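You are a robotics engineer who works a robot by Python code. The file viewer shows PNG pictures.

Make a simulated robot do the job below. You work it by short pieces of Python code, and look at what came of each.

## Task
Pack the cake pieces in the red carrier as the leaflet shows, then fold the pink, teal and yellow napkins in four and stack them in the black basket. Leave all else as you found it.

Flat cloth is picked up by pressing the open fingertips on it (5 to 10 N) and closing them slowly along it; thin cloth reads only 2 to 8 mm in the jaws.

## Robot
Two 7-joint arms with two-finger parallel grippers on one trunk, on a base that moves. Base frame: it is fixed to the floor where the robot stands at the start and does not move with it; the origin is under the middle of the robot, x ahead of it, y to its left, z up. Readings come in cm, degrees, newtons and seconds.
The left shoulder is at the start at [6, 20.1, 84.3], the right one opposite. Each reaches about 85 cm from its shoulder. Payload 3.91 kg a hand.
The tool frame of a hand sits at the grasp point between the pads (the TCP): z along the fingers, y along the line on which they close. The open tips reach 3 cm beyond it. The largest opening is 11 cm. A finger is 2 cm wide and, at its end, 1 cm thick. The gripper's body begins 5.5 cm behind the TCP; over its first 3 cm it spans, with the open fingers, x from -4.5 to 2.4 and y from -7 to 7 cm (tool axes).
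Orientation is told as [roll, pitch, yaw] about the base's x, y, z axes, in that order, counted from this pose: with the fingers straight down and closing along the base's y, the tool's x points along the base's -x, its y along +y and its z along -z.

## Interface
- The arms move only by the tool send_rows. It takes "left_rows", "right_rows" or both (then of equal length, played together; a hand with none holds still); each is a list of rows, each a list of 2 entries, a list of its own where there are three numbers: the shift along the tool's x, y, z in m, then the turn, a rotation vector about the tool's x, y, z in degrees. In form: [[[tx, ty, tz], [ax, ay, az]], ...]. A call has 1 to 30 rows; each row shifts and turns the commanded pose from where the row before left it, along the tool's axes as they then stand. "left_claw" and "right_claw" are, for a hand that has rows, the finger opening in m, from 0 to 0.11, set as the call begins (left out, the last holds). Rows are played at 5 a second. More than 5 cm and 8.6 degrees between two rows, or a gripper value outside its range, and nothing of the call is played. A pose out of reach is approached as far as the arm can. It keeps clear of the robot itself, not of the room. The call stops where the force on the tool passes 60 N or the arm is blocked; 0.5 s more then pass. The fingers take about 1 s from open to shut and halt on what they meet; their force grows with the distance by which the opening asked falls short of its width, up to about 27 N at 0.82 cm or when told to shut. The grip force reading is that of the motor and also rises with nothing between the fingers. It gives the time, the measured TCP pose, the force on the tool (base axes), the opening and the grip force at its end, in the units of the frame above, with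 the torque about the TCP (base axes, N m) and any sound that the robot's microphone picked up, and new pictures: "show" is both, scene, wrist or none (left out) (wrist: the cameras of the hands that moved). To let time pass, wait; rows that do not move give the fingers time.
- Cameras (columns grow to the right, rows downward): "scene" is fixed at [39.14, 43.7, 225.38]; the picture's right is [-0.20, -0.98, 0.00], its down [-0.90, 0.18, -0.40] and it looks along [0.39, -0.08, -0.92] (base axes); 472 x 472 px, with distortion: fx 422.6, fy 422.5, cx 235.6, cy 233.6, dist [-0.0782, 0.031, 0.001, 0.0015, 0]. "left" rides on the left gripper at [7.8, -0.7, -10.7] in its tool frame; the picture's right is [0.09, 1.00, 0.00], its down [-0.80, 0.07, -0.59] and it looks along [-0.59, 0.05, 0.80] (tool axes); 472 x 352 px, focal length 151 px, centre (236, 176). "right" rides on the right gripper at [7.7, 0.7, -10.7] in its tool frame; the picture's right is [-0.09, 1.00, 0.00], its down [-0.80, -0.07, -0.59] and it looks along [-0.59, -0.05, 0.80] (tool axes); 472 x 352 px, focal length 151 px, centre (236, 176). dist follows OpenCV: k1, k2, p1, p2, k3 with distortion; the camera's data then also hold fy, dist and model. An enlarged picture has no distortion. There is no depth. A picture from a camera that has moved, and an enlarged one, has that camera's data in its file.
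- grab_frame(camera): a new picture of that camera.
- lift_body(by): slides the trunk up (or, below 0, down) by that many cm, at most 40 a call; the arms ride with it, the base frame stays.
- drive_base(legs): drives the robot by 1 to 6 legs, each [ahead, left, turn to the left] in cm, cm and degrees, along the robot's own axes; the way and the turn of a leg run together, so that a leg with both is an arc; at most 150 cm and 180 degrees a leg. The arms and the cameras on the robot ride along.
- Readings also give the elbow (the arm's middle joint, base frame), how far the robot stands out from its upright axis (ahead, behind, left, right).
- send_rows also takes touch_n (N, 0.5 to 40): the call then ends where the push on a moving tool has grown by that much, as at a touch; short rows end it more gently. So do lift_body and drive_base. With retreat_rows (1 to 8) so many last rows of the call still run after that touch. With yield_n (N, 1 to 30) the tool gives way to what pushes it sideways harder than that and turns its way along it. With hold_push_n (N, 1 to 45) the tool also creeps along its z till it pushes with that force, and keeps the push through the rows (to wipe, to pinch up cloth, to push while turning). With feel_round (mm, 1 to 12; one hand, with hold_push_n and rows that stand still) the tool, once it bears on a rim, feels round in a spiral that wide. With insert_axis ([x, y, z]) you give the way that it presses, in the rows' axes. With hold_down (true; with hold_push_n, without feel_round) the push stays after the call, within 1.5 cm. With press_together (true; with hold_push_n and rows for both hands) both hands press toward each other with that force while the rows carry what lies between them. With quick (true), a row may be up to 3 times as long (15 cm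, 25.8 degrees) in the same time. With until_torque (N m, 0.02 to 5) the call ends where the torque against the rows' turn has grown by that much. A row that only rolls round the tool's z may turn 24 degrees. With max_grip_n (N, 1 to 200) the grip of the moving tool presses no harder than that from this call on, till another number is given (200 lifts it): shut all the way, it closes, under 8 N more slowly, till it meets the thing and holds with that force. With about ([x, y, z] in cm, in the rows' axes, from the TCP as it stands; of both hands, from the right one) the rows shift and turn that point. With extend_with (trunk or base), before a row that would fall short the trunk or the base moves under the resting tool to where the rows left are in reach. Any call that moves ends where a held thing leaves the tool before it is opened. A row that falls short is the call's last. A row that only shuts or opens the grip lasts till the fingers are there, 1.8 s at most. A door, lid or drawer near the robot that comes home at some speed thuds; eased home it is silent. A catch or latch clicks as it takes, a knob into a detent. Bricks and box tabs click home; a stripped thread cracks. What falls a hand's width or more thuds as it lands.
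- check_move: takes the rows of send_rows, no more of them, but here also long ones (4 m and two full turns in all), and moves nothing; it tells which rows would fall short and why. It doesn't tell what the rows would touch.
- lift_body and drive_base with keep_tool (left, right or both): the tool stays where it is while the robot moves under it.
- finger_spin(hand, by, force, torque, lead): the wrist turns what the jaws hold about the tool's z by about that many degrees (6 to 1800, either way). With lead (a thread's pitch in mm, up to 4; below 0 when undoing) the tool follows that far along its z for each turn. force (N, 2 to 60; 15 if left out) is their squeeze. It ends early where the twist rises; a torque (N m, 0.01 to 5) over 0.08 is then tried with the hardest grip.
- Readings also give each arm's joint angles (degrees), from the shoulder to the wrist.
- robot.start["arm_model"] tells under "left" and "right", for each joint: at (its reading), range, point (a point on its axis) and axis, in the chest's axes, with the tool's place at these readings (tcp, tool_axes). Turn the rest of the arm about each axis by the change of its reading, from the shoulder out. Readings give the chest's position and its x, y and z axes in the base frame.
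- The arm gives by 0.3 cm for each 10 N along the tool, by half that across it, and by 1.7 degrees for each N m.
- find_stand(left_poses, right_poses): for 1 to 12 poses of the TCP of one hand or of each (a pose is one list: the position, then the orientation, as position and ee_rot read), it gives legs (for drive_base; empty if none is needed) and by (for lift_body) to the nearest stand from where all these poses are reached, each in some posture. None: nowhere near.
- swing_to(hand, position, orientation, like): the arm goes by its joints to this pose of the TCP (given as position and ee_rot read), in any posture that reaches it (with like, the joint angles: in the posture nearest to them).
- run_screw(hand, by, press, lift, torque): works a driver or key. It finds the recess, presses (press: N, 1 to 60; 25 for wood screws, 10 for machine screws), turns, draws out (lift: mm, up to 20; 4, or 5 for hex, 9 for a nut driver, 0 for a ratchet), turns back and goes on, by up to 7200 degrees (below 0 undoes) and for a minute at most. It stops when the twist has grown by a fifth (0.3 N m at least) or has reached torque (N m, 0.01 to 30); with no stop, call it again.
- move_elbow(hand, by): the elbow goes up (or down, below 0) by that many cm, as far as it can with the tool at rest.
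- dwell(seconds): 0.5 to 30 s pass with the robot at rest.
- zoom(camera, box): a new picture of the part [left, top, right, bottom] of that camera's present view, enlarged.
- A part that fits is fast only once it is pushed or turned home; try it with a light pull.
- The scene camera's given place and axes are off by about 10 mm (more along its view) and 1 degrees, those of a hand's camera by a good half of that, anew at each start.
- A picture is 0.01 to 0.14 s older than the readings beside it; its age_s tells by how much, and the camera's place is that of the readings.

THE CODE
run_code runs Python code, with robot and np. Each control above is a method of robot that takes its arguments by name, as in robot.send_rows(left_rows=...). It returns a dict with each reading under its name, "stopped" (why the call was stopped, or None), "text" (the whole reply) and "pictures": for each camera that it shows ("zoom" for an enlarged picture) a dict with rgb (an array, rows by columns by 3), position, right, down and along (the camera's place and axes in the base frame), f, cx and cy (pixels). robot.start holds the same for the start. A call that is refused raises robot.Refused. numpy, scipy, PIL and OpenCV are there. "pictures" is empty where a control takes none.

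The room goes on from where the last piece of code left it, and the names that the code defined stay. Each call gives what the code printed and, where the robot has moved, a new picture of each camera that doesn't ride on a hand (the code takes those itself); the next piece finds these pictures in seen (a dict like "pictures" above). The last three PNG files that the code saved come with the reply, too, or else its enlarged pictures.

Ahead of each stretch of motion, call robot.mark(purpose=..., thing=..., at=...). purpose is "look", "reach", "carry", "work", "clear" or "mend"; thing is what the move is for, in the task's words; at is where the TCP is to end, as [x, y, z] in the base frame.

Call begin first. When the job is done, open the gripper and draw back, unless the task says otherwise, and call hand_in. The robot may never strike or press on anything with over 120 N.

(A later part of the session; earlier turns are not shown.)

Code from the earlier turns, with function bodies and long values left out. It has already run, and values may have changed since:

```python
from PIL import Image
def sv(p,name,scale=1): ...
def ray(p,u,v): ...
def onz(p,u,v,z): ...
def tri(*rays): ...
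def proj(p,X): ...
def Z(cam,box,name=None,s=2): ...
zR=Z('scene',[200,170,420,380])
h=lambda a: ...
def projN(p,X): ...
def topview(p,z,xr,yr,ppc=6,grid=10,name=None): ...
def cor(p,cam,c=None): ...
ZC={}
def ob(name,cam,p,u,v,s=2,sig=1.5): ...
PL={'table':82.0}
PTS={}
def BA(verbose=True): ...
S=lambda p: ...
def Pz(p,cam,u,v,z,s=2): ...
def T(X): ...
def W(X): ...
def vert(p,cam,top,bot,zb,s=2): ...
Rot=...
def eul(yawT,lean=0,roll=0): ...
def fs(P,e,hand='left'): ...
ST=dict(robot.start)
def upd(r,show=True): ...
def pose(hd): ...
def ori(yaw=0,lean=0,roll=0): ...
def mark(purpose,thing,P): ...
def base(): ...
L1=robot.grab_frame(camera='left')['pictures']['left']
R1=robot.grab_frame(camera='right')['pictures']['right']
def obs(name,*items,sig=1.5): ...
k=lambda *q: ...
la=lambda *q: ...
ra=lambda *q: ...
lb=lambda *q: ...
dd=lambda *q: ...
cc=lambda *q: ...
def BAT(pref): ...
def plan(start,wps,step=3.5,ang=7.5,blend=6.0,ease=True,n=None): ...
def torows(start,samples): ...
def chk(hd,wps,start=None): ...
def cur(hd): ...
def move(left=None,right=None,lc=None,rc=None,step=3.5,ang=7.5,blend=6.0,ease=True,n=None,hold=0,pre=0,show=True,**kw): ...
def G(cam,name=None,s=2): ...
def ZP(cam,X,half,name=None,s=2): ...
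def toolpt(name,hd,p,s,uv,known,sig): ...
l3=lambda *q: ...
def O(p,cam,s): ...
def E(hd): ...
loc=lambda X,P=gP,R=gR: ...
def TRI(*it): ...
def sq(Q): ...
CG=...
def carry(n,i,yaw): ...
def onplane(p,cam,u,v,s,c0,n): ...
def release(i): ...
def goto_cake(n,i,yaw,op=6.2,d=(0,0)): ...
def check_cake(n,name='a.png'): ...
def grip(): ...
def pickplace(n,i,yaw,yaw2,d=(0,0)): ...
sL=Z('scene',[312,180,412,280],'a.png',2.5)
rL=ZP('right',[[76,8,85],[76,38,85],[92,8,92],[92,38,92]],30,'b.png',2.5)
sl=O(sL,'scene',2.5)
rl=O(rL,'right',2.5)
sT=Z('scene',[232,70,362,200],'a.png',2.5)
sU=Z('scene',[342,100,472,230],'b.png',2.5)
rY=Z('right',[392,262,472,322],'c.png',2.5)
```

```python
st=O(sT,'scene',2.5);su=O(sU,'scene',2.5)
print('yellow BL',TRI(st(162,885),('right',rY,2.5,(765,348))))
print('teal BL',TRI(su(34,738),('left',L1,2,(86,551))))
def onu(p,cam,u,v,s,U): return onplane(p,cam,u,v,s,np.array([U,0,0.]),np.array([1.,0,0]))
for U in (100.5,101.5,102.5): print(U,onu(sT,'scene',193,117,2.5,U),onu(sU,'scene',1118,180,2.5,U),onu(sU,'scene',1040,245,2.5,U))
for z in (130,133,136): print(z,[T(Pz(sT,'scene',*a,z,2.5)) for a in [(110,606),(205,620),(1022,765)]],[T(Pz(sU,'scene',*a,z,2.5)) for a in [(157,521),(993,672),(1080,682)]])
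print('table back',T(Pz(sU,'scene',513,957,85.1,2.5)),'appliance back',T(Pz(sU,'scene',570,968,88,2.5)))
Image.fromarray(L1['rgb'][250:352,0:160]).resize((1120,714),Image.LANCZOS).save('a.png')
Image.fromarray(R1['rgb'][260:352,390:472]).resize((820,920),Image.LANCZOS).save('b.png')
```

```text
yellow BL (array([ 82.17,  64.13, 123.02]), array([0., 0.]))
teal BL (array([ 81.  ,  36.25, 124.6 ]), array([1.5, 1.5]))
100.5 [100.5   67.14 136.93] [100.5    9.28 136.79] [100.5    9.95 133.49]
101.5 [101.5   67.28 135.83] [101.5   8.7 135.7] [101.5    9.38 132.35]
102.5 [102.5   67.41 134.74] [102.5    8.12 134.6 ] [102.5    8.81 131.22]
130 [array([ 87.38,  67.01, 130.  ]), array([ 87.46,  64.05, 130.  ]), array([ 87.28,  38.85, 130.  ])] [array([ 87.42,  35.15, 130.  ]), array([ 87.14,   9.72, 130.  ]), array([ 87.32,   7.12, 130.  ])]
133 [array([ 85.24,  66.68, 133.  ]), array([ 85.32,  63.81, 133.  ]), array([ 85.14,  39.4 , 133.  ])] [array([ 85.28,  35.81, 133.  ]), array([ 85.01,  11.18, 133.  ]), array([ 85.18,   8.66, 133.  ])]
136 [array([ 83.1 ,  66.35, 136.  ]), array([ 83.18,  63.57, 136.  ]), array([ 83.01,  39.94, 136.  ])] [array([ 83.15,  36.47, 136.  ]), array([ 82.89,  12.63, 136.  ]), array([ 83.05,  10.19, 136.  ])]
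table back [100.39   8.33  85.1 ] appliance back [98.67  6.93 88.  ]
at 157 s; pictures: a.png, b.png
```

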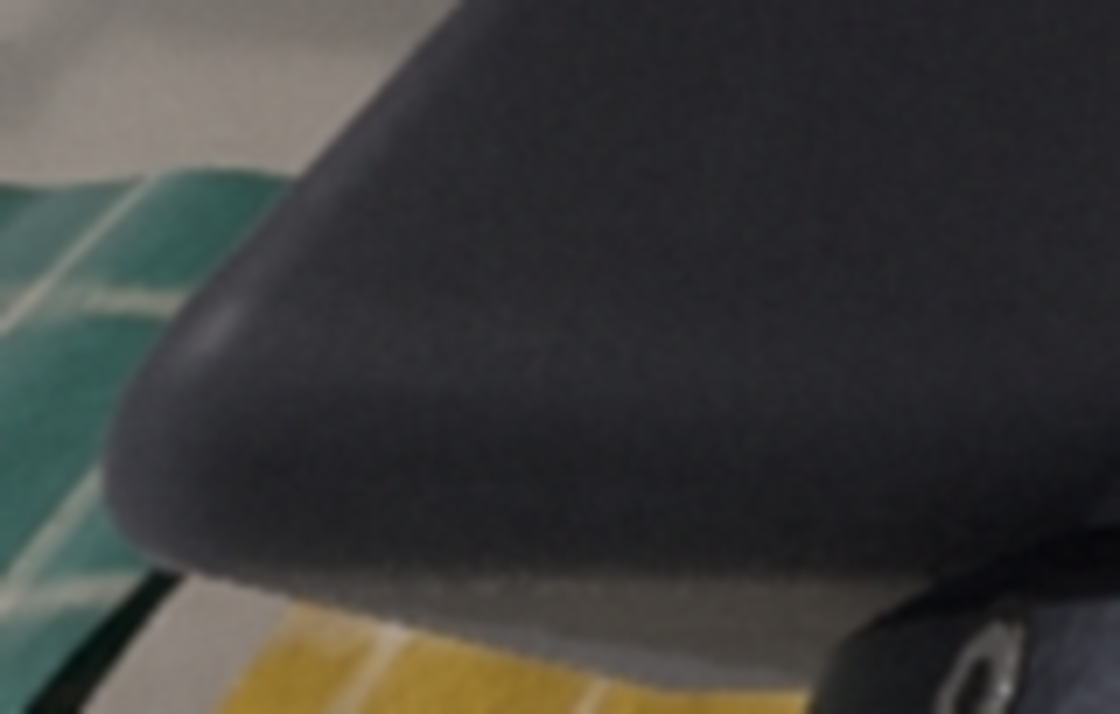

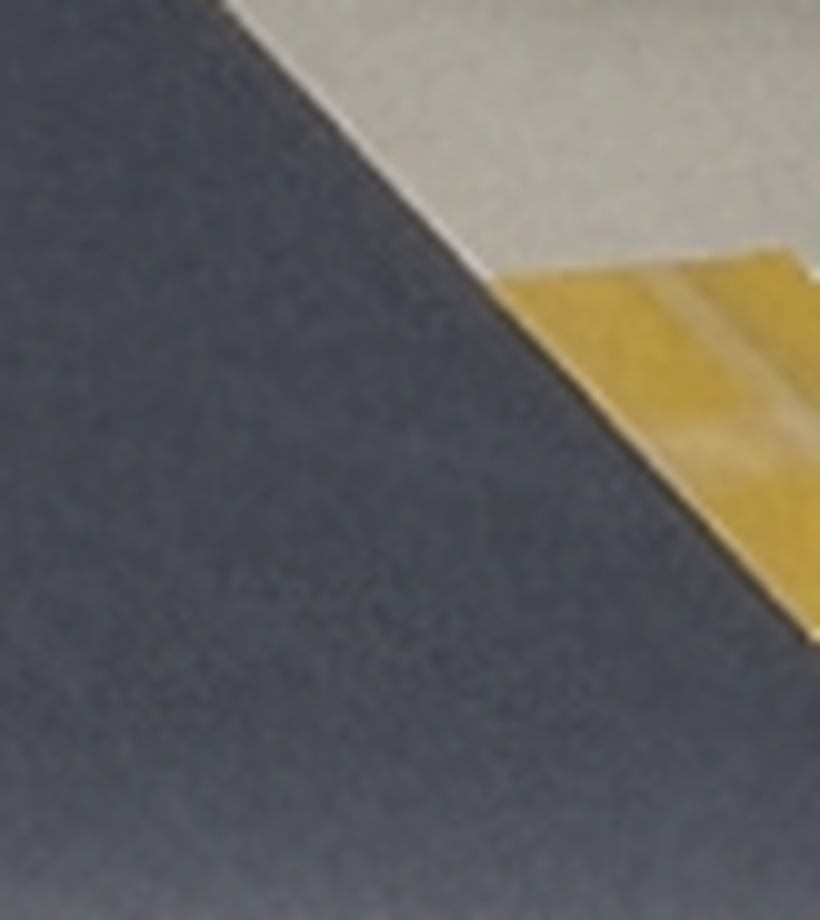

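```python
oK=ori(0.8,25,0)
zK=oK.apply([0,0,1]);head=np.array([84.6,22.93,93.6]);gK=head-1.5*zK
wr=[([68,23.3,104],ori(0.8,20)),(gK-4.5*zK,oK)]
wl=[([48,70,101],ori(0)),([49,82,106],ori(0))]
chk('right',wr+[(gK,oK)])
mark('reach','carrier lid',gK)
r=move(left=wl,right=wr,rc=6,step=3.8)
rK=G('right','a.png',2.5)
rK2=ZP('right',[head],45,'b.png',2.5)
sC=Z('scene',[208,255,304,351],'c.png',2)
```

```text
every row is in reach
t=160.7 stopped=None
 left T[ 48.95  82.01 106.  ] e[-0.2  0.  -0.1] F[ 0.2 -0.   0.2] open 5.51 grip 0.1
 right T[81.99 22.87 99.15] e[ -0.1 -24.8   0.7] F[0.2 0.1 0.1] open 5.98 grip 0.0
 left joints allow a turn about the tool's z of: [140.0, -260.0]
 right joints allow a turn about the tool's z of: [180.0, -210.0]
 stops so far: 2
  rows 13 {'left': ([26.1, 13.9, -17.2, 84.4, -11.2, 68.9, -39.4], [np.float64(26.0), np.float64(64.0), np.float64(138.0)]), 'right': ([-17.8, 58.6, -1.6, 57.0, -31.5, 49.0, 29.5], [np.float64(46.0), np.float64(11.0), np.float64(128.0)])}
at 161 s; pictures: scene, a.png, b.png, c.png
```

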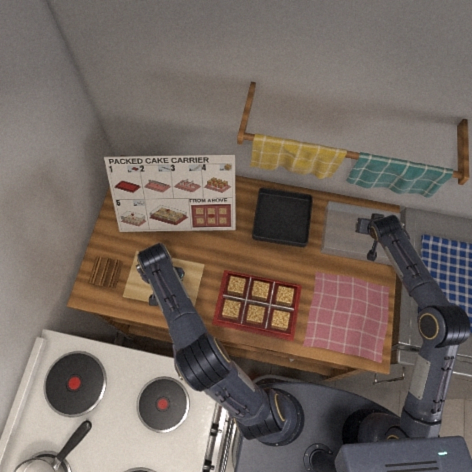

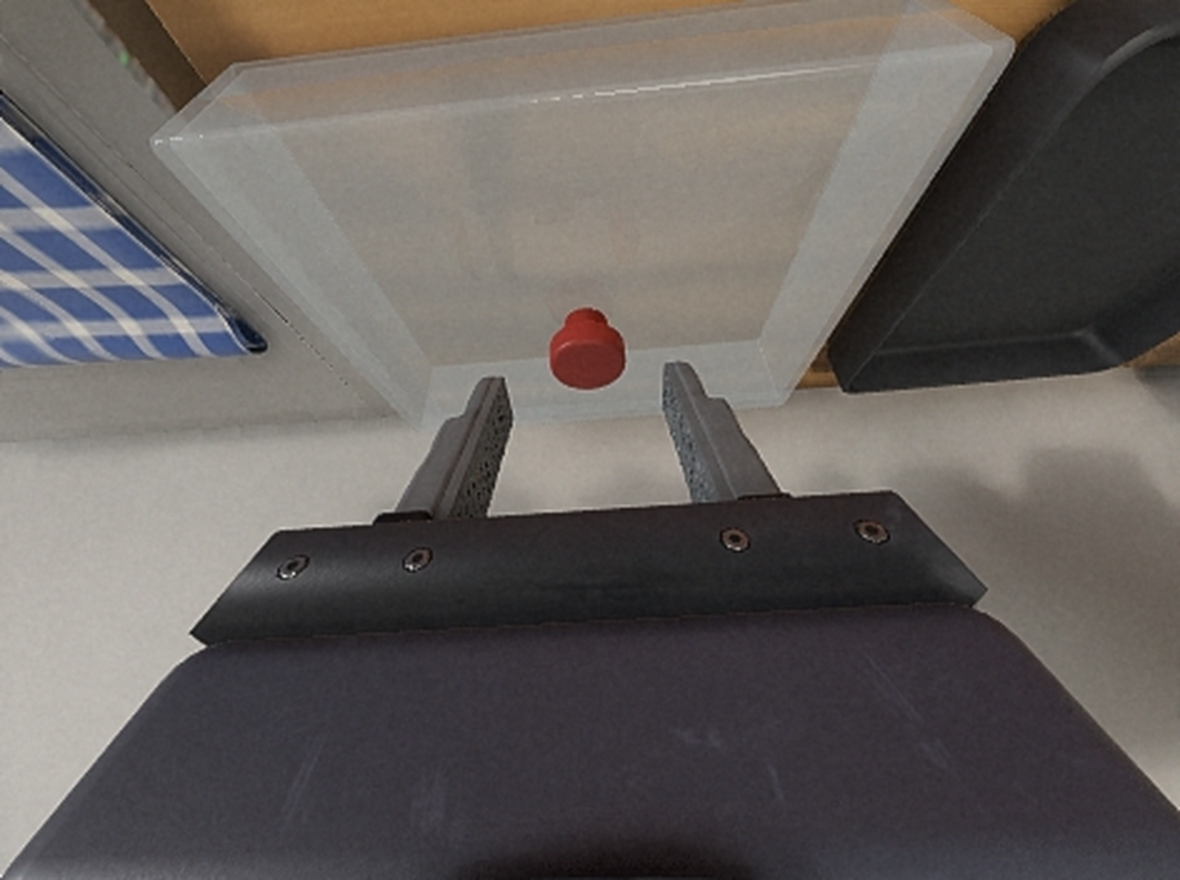

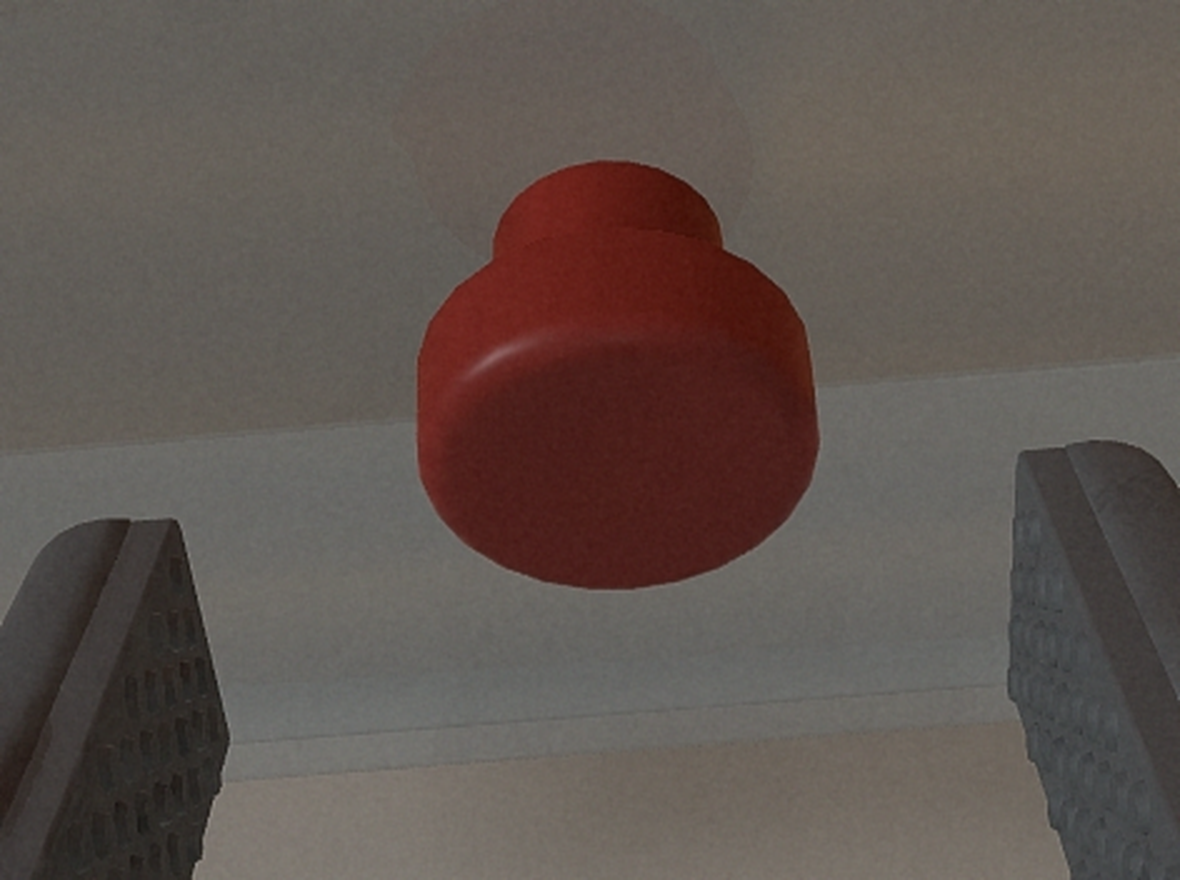

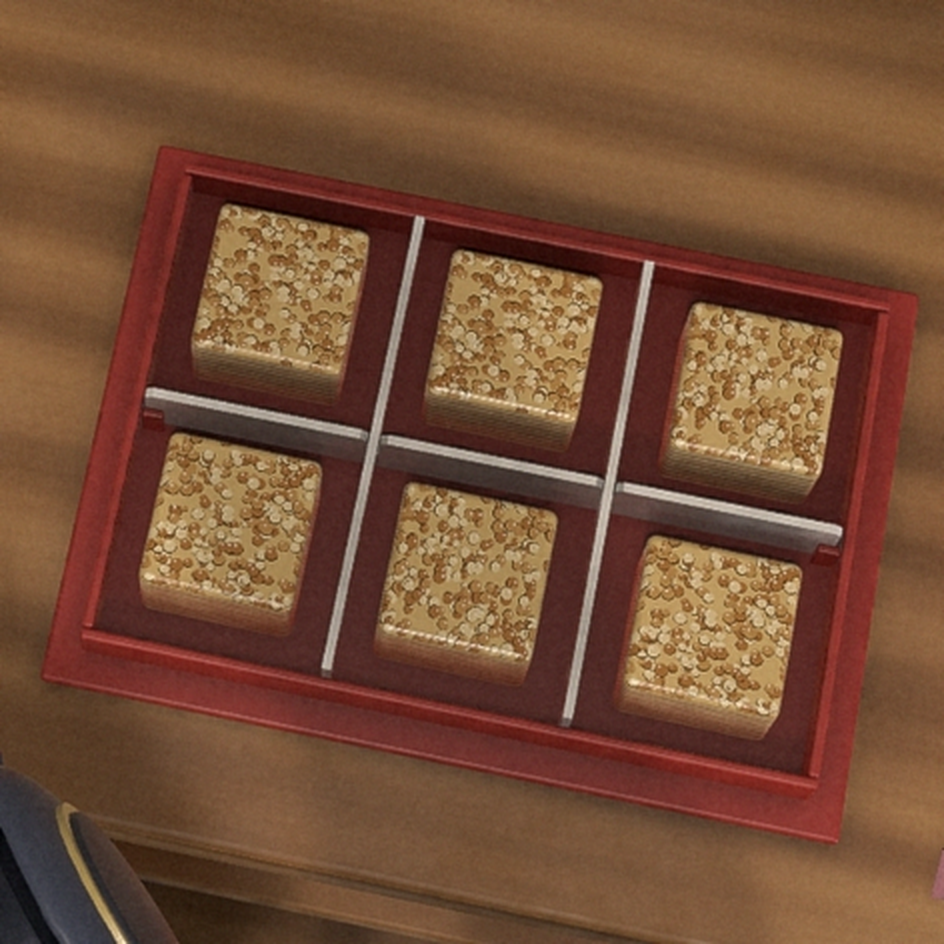

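```python
rk=O(rK,'right',2.5);rk2=O(rK2,'right',2.5)
toolpt('fR1','right',rK2,2.5,(597.5,485),[0.9,0,3.0],[.2,.03,.15])
PL['lid']=91.3
obs('LtNR',sl(1021,936),rl(133,349),rk(151,143),sig=1.2);obs('LtNL',sl(140,785),rl(1042,271),rk(1016,42),sig=1.2)
obs('LtFR',sl(1042,392),rk(418,429),sig=1.2);obs('LtFL',sl(195,252),rk(787,405),sig=1.2)
obs('LbNR',sl(942,1004),rl(172,226),rk(236,64),sig=1.2);obs('LbNL',sl(99,853),rl(997,152),sig=1.2)
obs('Lk',sl(622,550),rk2(618,452),sig=2)
for n in('LtNR','LtNL','LtFR','LtFL'):ZC[n]='lid'
ZC['LbNR']=ZC['LbNL']='table'
BAT(['L','w','c'])
LID=sq([T(PTS[n]) for n in('LtFL','LtFR','LtNR','LtNL')]);CAR=sq([T(PTS[n]) for n in('wFL','wFR','wNR','wNL')]);print(LID,CAR,sq([T(PTS[n]) for n in('cFL','cFR','cNR','cNL')]))
```

```text
scene [-0.38 -0.72 -0.68 -0.88  0.33  0.03] sd [0.31 0.3  0.13 0.12 0.12 0.06]
left [ 0.28  0.43 -0.22 -0.2   0.67 -0.22] sd [0.04 0.1  0.06 0.09 0.07 0.06]
right [0.02 0.22 0.65 0.69 0.93 0.08] sd [0.05 0.11 0.09 0.07 0.08 0.08]
{'table': np.float64(85.03176000395057), 'flange': np.float64(85.29277533281686), 'wall': np.float64(87.75334480969103), 'dtop': np.float64(89.02304284270863), 'rib': np.float64(87.44673132909618), 'lid': np.float64(91.05718540258381)} [0.12 0.13 0.12 0.12 0.13 0.16]
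LbNL [75.68 35.76 85.01] [0.6, 0.7]
LbNR [76.01 10.08 85.01] [0.5, 0.2, 0.8]
Lk [84.9  22.97 93.6 ] [0.1, 0.0]
LtFL [93.56 36.22 91.08] [0.5, 1.1]
LtFR [94.02 10.15 91.03] [0.4, 1.6]
LtNL [75.64 35.77 91.08] [0.5, 1.4, 1.2]
LtNR [76.12  9.9  91.04] [0.4, 0.2, 0.4]
cFL [62.42 68.01 85.27] [0.3, 0.6, 2.7]
cFR [62.36 40.76 85.28] [0.2, 0.3]
cNL [43.12 68.04 85.36] [0.4, 0.1, 0.6, 0.6, 3.0]
cNR [43.14 40.73 85.27] [0.6, 0.7, 0.4]
wFL [61.17 66.87 87.75] [1.7, 0.7, 1.1, 1.1, 1.2]
wFR [61.18 41.91 87.75] [3.1, 1.0, 1.4, 0.9]
wNL [44.36 66.86 87.75] [2.1, 1.5, 0.4, 0.4, 4.4]
wNR [44.35 41.97 87.76] [1.5, 0.5, 0.9, 0.3, 2.5]
(array([84.84, 23.01, 91.06]), np.float64(1.0822204025042605), np.float64(17.91550217851434), np.float64(25.974874077742133)) (array([52.77, 54.4 , 87.75]), np.float64(-0.047759395773602), np.float64(16.820383100008765), np.float64(24.932230131142017)) (array([52.76, 54.39, 85.29]), np.float64(-0.013016162296176187), np.float64(19.259169686258357), np.float64(27.27570627817582))
at 161 s; pictures: none, as the robot has not moved
```

```python
P,R=cur('right');m=pose('right')[0];off=P-m
gK=np.array([84.2,22.98,94.58])
r=move(right=[(gK+off*.7,oK)],n=4,show=False)
r=move(right=[],n=4,rc=0,max_grip_n=20)
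gP,gR=pose('right')
rG=G('right','a.png',2.5)
assert 2.8<ST['right_opening']<3.8
loc=lambda X,P=gP,R=gR:R.inv().apply(np.array(X)-P)
LL={n:loc(T(PTS[n])) for n in('LtFL','LtFR','LtNR','LtNL','LbNR','LbNL')}
dyaw=-0.1-1.03
Rz=Rot.from_euler('z',dyaw,degrees=True)
oC=Rz*gR;pC=np.array([52.76,54.39,0])+Rz.apply(gP-[84.86,23.0,0]);print(pC)
mark('carry','carrier lid',pC+[0,0,.3])
wp=[(gP+[0,0,2.5],gR),(gP+[-9,3,8],gR),(pC+[0,0,8],oC),(pC+[0,0,5.9],oC)]
r=move(right=wp,step=3,blend=3)
rH=G('right','b.png',2.5)
lH=ZP('left',[[43,68,86],[62,68,86],[43,41,97],[62,41,97],[43,68,97],[62,68,97]],40,'c.png',2.5)
```

```text
t=164.1 stopped=None
 left T[ 48.92  81.96 106.  ] e[-0.2 -0.1 -0.1] F[ 0.4 -0.1  0.2] open 5.51 grip 0.0
 right T[84.16 22.96 94.61] e[ -0.2 -24.7   0.7] F[-0.2  0.1  0.3] open 3.53 grip 18.2
 left_mean force: [0.23, -0.09, 0.21]
 right_mean force: [-0.1, -0.05, 0.2]
 right joints allow a turn about the tool's z of: [170.0, -210.0]
 stops so far: 2
  rows 4 {'right': ([-15.9, 65.7, -1.8, 50.9, -31.3, 47.2, 28.3], [np.float64(48.0), np.float64(12.0), np.float64(124.0)])}
[52.06 54.36 94.61]
t=168.5 stopped=None
 left T[ 48.94  81.96 105.99] e[-0.2  0.  -0.1] F[0.2 0.3 0.4] open 5.51 grip 0.0
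 right T[ 51.91  54.28 100.59] e[ -0.1 -24.7  -0.4] F[ 0.  -0.3 -2.4] open 3.53 grip 18.1
 right joints allow a turn about the tool's z of: [130.0, -260.0]
 stops so far: 2
  rows 20 {'right': ([-64.9, 61.8, -4.5, 71.2, -32.8, 57.3, 78.9], [np.float64(31.0), np.float64(29.0), np.float64(132.0)])}
at 169 s; pictures: scene, a.png, b.png, c.png
```

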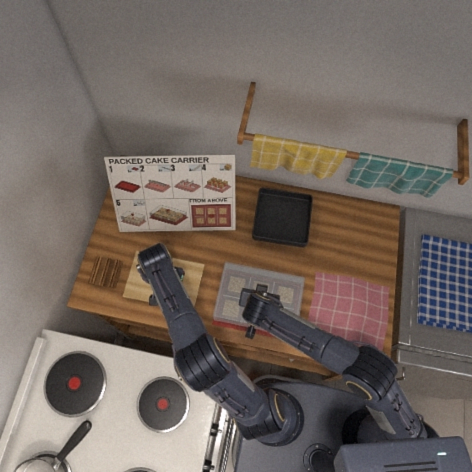

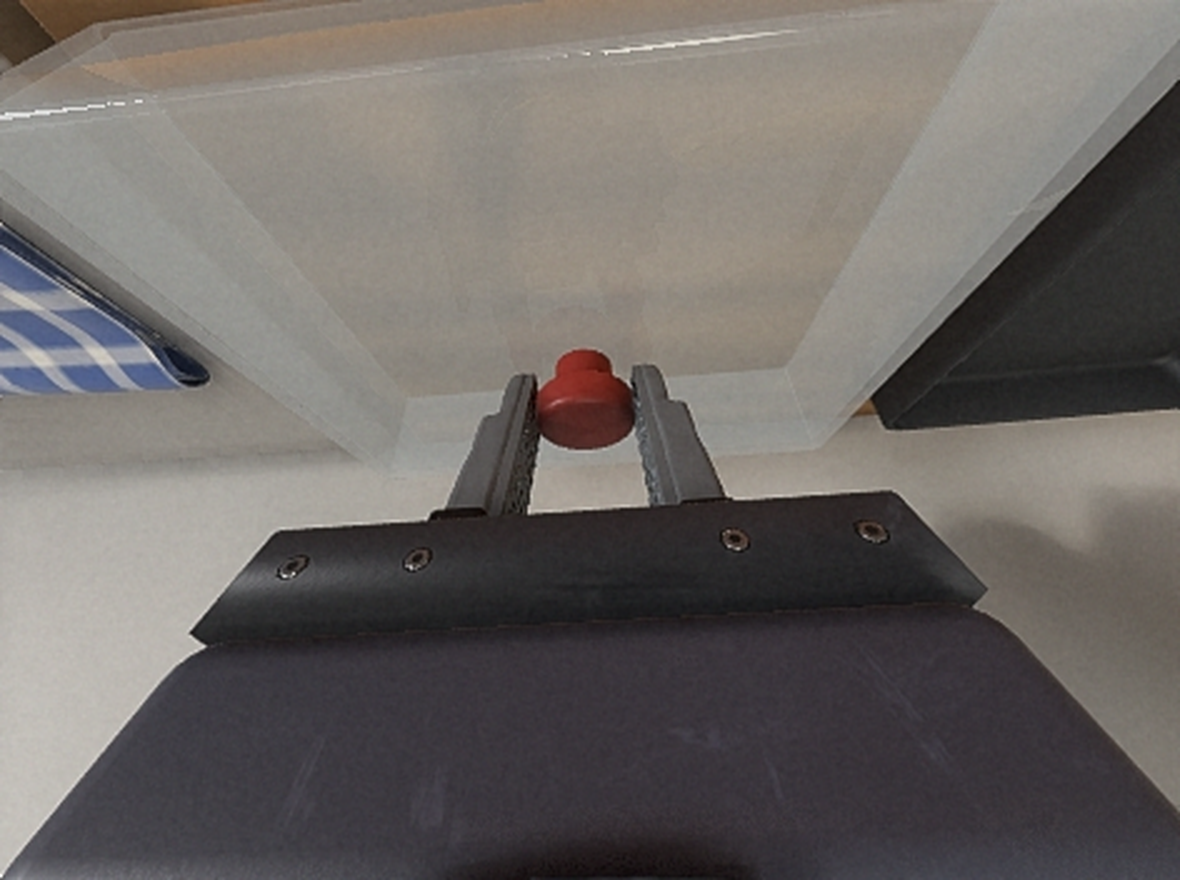

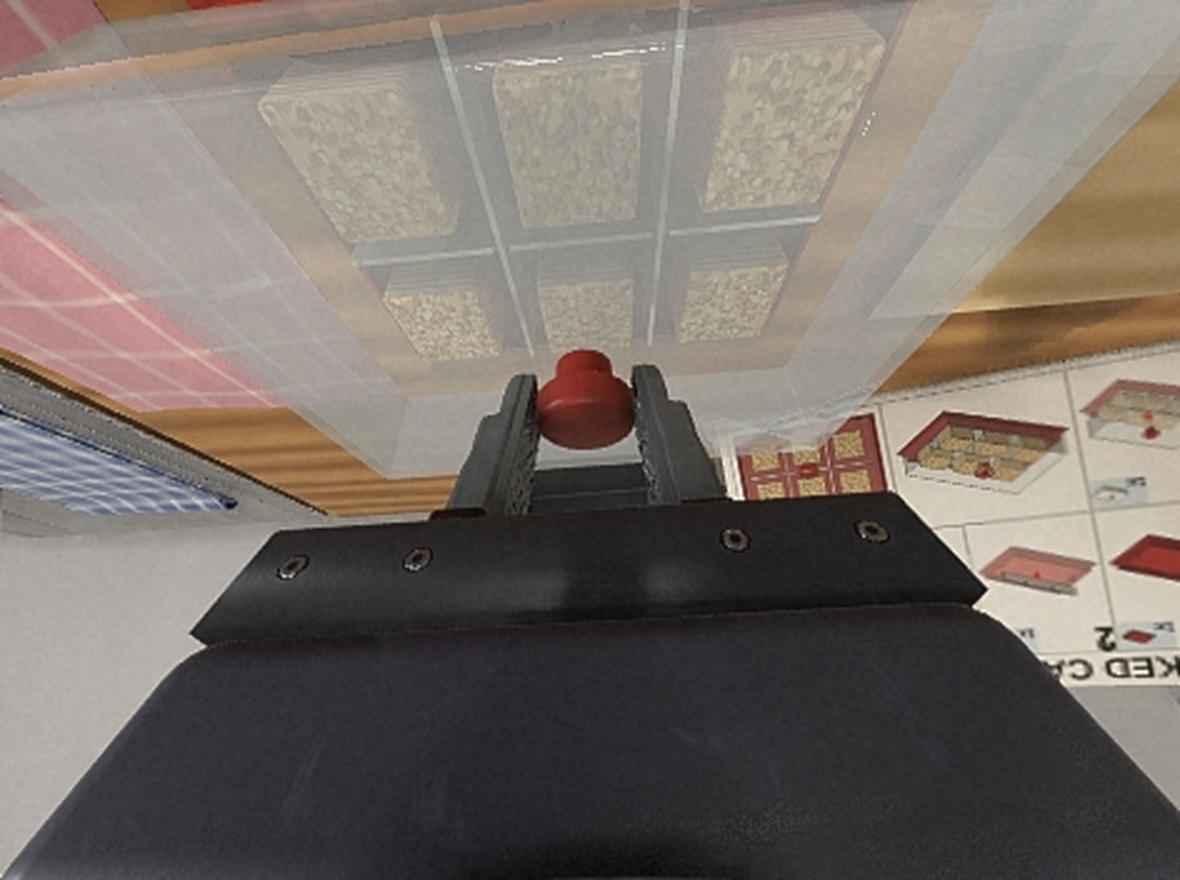

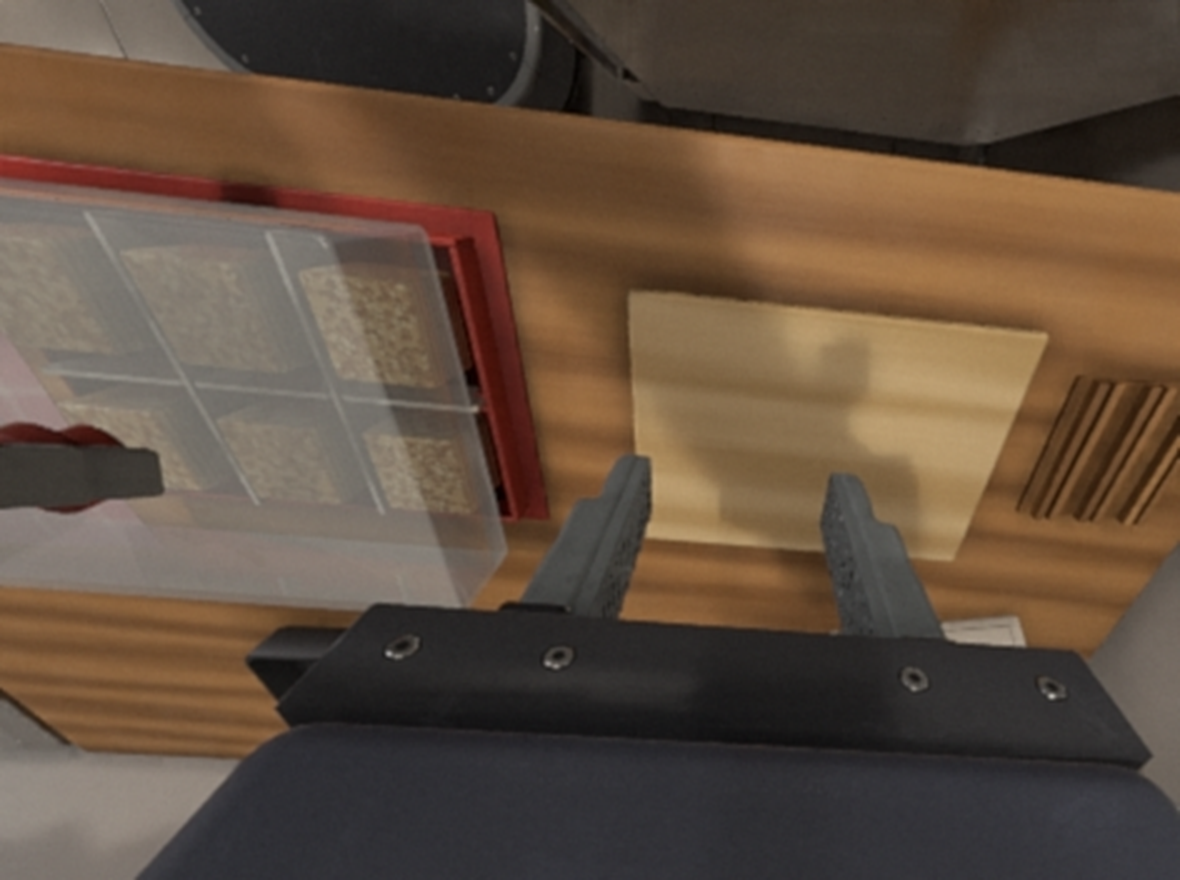

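```python
sH=Z('scene',[208,250,312,354],'a.png',2.5)
lH=ZP('left',[[43,68,86],[62,68,86],[43,66,97],[62,66,97]],40,'b.png',2.5)
P,R=pose('right');print({n:P+R.apply(v) for n,v in LL.items()})
```

```text
{'LtFL': array([61.55, 67.36, 97.08]), 'LtFR': array([61.53, 41.29, 96.99]), 'LtNR': array([43.63, 41.37, 97.  ]), 'LtNL': array([43.62, 67.25, 97.08]), 'LbNR': array([43.52, 41.57, 90.97]), 'LbNL': array([43.67, 67.24, 91.01])}
at 169 s; pictures: a.png, b.png
```

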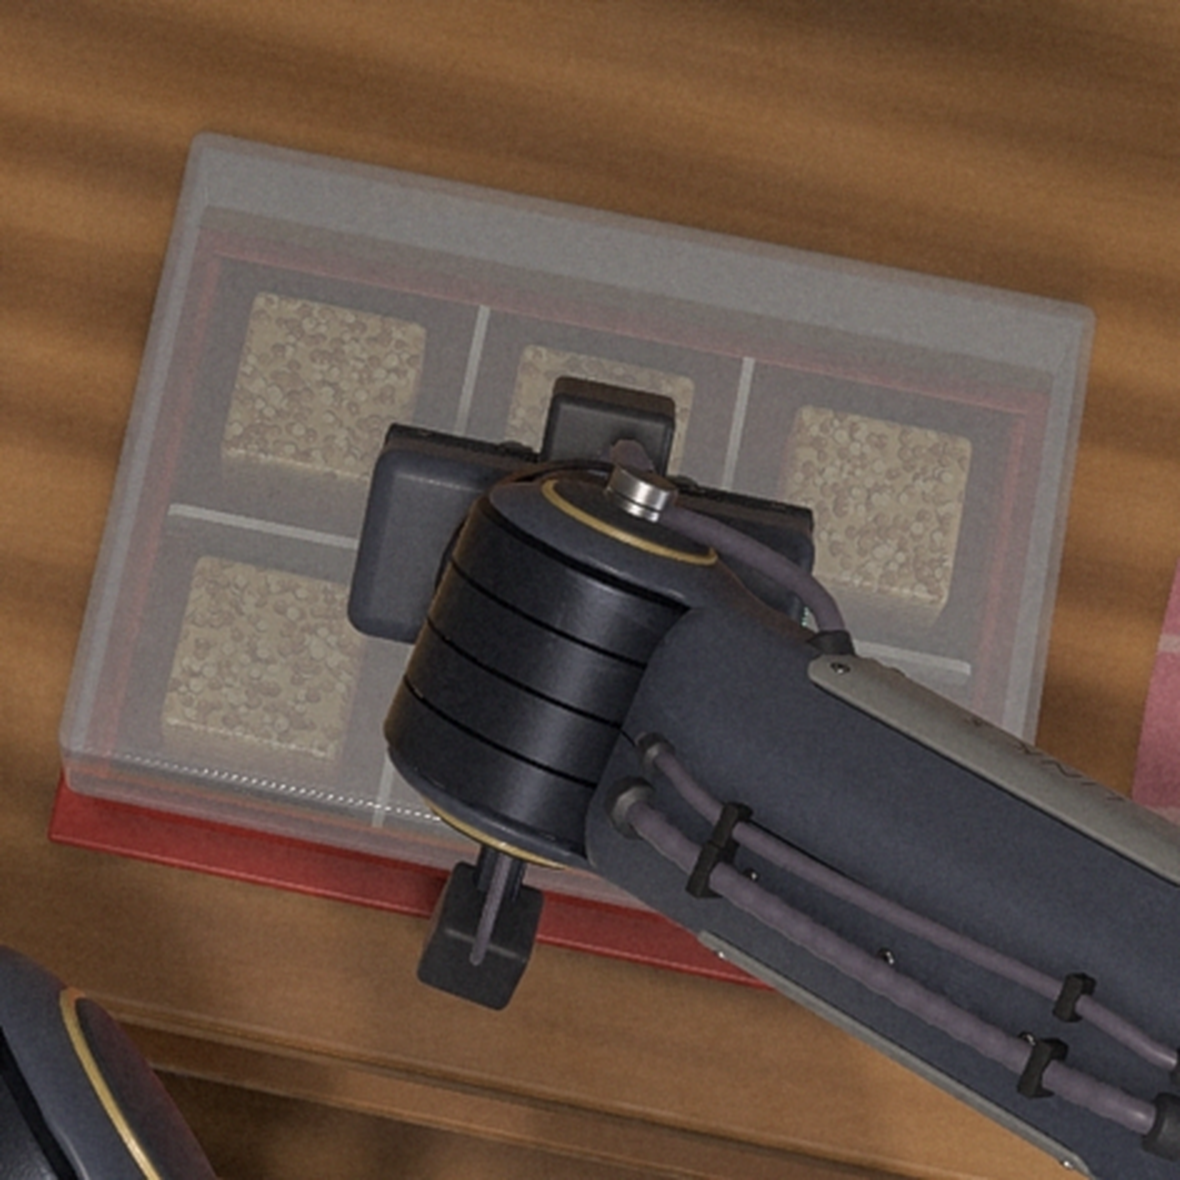

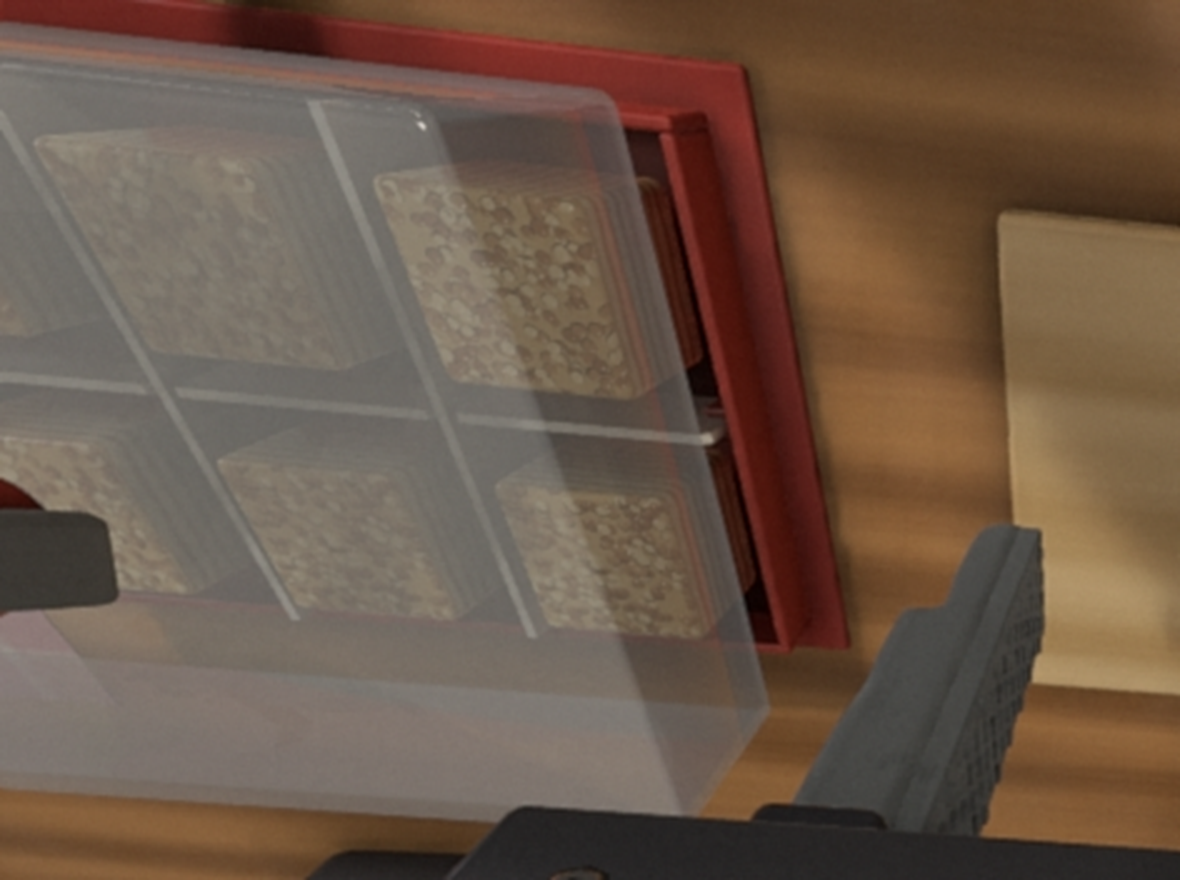

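```python
sh=O(sH,'scene',2.5);lh=O(lH,'left',2.5)
print('top',[T(Pz(sH,'scene',*a,97.04,2.5)) for a in [(196,128),(1099,308),(58,747)]])
print('bottom NL',T(Pz(sH,'scene',66,793,91.0,2.5)),TRI(sh(66,793),lh(612,92)))
print('left cam bottom',[T(Pz(lH,'left',*a,91.0,2.5)) for a in [(612,92),(771,712),(0,22)]])
print('left cam wall',[T(Pz(lH,'left',*a,87.75,2.5)) for a in [(671,114),(779,651)]],'flange',[T(Pz(lH,'left',*a,85.3,2.5)) for a in [(745,63),(851,649)]])
print('flange scene',[T(Pz(sH,'scene',*a,85.3,2.5)) for a in [(48,840),(770,989)]])
```

```text
top [array([61.7 , 67.36, 97.04]), array([61.57, 41.27, 97.04]), array([43.59, 67.34, 97.04])]
bottom NL [43.5  67.37 91.  ] (array([43.54, 67.35, 91.1 ]), array([0.06, 0.06]))
left cam bottom [array([43.61, 67.28, 91.  ]), array([61.57, 67.28, 91.  ]), array([43.58, 53.99, 91.  ])]
left cam wall [array([44.24, 66.91, 87.75]), array([61.16, 66.38, 87.75])] flange [array([43.05, 68.07, 85.3 ]), array([62.44, 68.04, 85.3 ])]
flange scene [array([43.06, 68.06, 85.3 ]), array([43.05, 46.52, 85.3 ])]
at 169 s; pictures: none, as the robot has not moved
```

```python
c,Rc=cur('right');m=pose('right')[0]
mark('work','carrier lid',[52.08,54.36,95])
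d=np.array([0.13,0.07,0])
r=move(right=[(c+d+[0,0,-1],Rc),(c+d+[0,0,-6.2],Rc)],n=10,ease=False,blend=.1,touch_n=4)
P,R=pose('right');print({n:P+R.apply(v) for n,v in LL.items()},r['right_wrist_torque'])
sH=Z('scene',[208,250,312,354],'a.png',2)
lH=ZP('left',[[43,68,86],[62,68,86],[43,66,92],[62,66,92]],40,'b.png',2.5)
```

```text
t=171.6 stopped=stopped in row 10 (right hand): the force on the tool changed by as much as was asked; the commanded pose now lies on the row's line, as far along as the tool got
 left T[ 48.93  81.97 105.98] e[-0.2  0.  -0.1] F[0.3 0.1 0.4] open 5.51 grip 0.1
 right T[52.09 54.33 95.11] e[ -0.2 -24.7  -0.3] F[-0.1 -0.1 -1.9] open 3.53 grip 17.8
 right joints allow a turn about the tool's z of: [130.0, -270.0]
 stops so far: 2
 stopped in row 10 (right hand): the force on the tool changed by as much as was asked; the commanded pose now lies on the row's line, as far along as the tool got
  rows 10 {'right': ([-64.9, 66.8, -6.2, 73.3, -33.7, 50.6, 82.1], [np.float64(32.0), np.float64(30.0), np.float64(130.0)])}
{'LtFL': array([61.72, 67.42, 91.58]), 'LtFR': array([61.73, 41.35, 91.53]), 'LtNR': array([43.83, 41.41, 91.54]), 'LtNL': array([43.79, 67.29, 91.58]), 'LbNR': array([43.72, 41.6 , 85.51]), 'LbNL': array([43.84, 67.28, 85.51])} [0.05, 0.01, 0.02]
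at 172 s; pictures: scene, a.png, b.png
```

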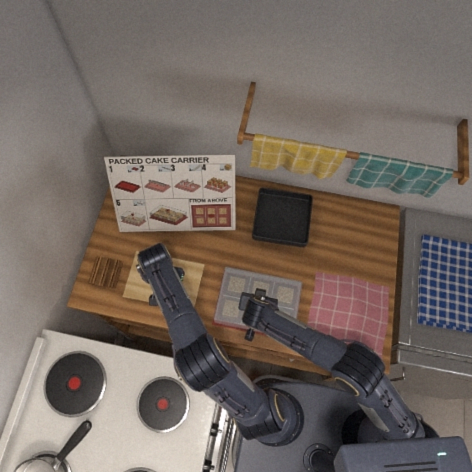

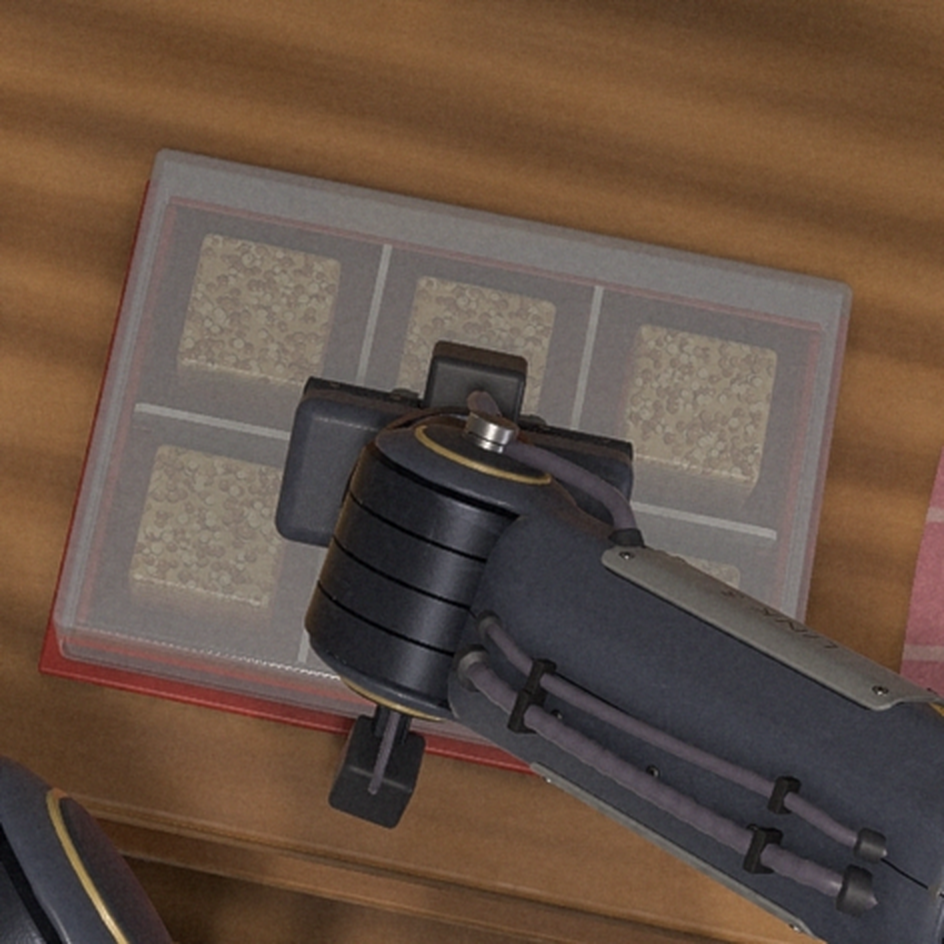

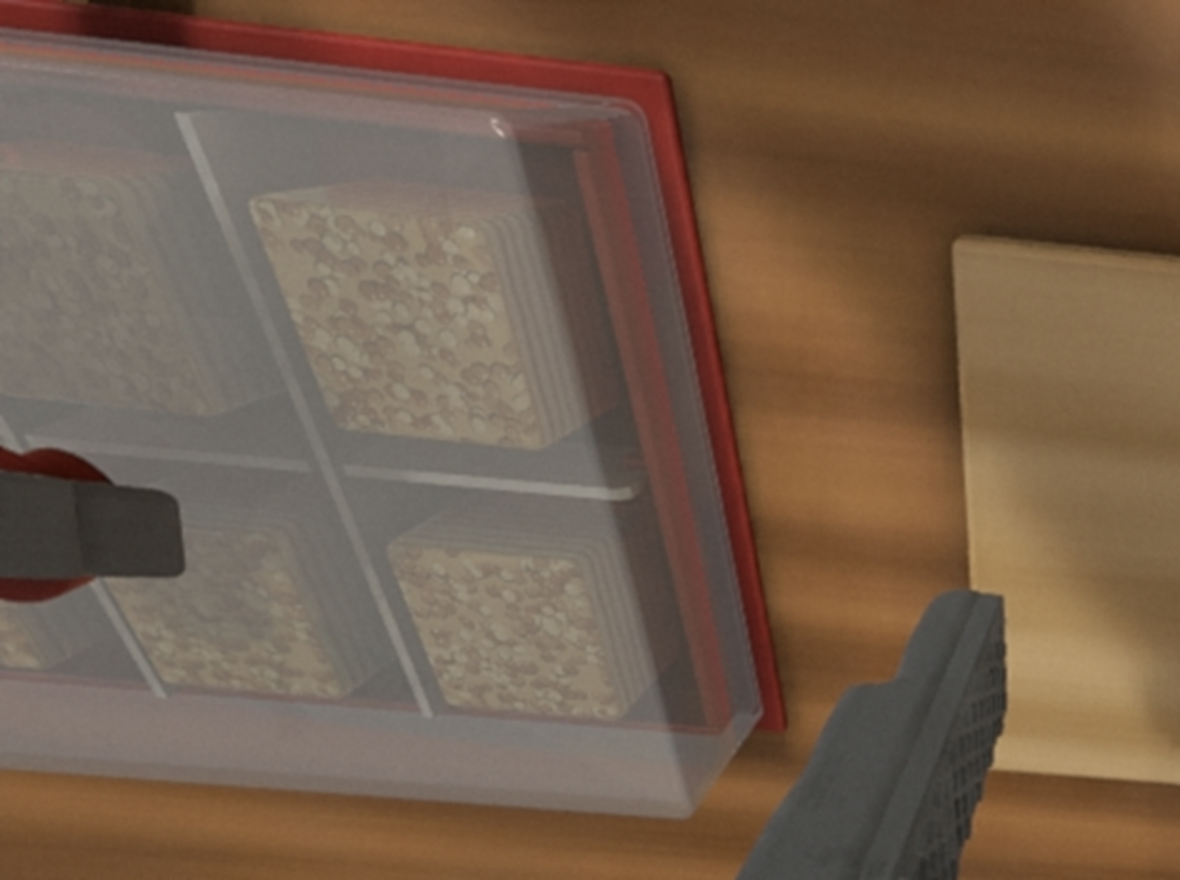

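```python
zt=85.1
pk={n:T(Pz(zR,'scene',*a,zt+.1)) for n,a in dict(FL=(490,455),FR=(807,519),NR=(775,846),NL=(440,770),ML=(469,606),MR=(798,680),gL=(505,608),gC=(637,632),gR=(771,675),Fm=(649,480),Nm=(611,800)).items()}
for n,v in pk.items():print(n,v)
print([np.linalg.norm(pk[a]-pk[b]) for a,b in[('FL','FR'),('FR','NR'),('NR','NL'),('NL','FL')]])
sBk=Z('scene',[245,178,321,254],'a.png',2.5)
topview(cor(zR,'scene'),85.2,(35,85),(-25,25),16,5,'b.png')
```

```text
FL [68.18 36.62 85.2 ]
FR [67.94 10.55 85.2 ]
NR [41.64 11.39 85.2 ]
NL [42.15 37.18 85.2 ]
ML [55.31 36.67 85.2 ]
MR [54.64 10.46 85.2 ]
gL [55.72 33.82 85.2 ]
gC [55.9  23.28 85.2 ]
gR [54.61 12.57 85.2 ]
Fm [68.67 23.52 85.2 ]
Nm [42.54 23.99 85.2 ]
[np.float64(26.074646446129954), np.float64(26.31412474020198), np.float64(25.789191777237917), np.float64(26.033354706589098)]
at 172 s; pictures: a.png, b.png
```

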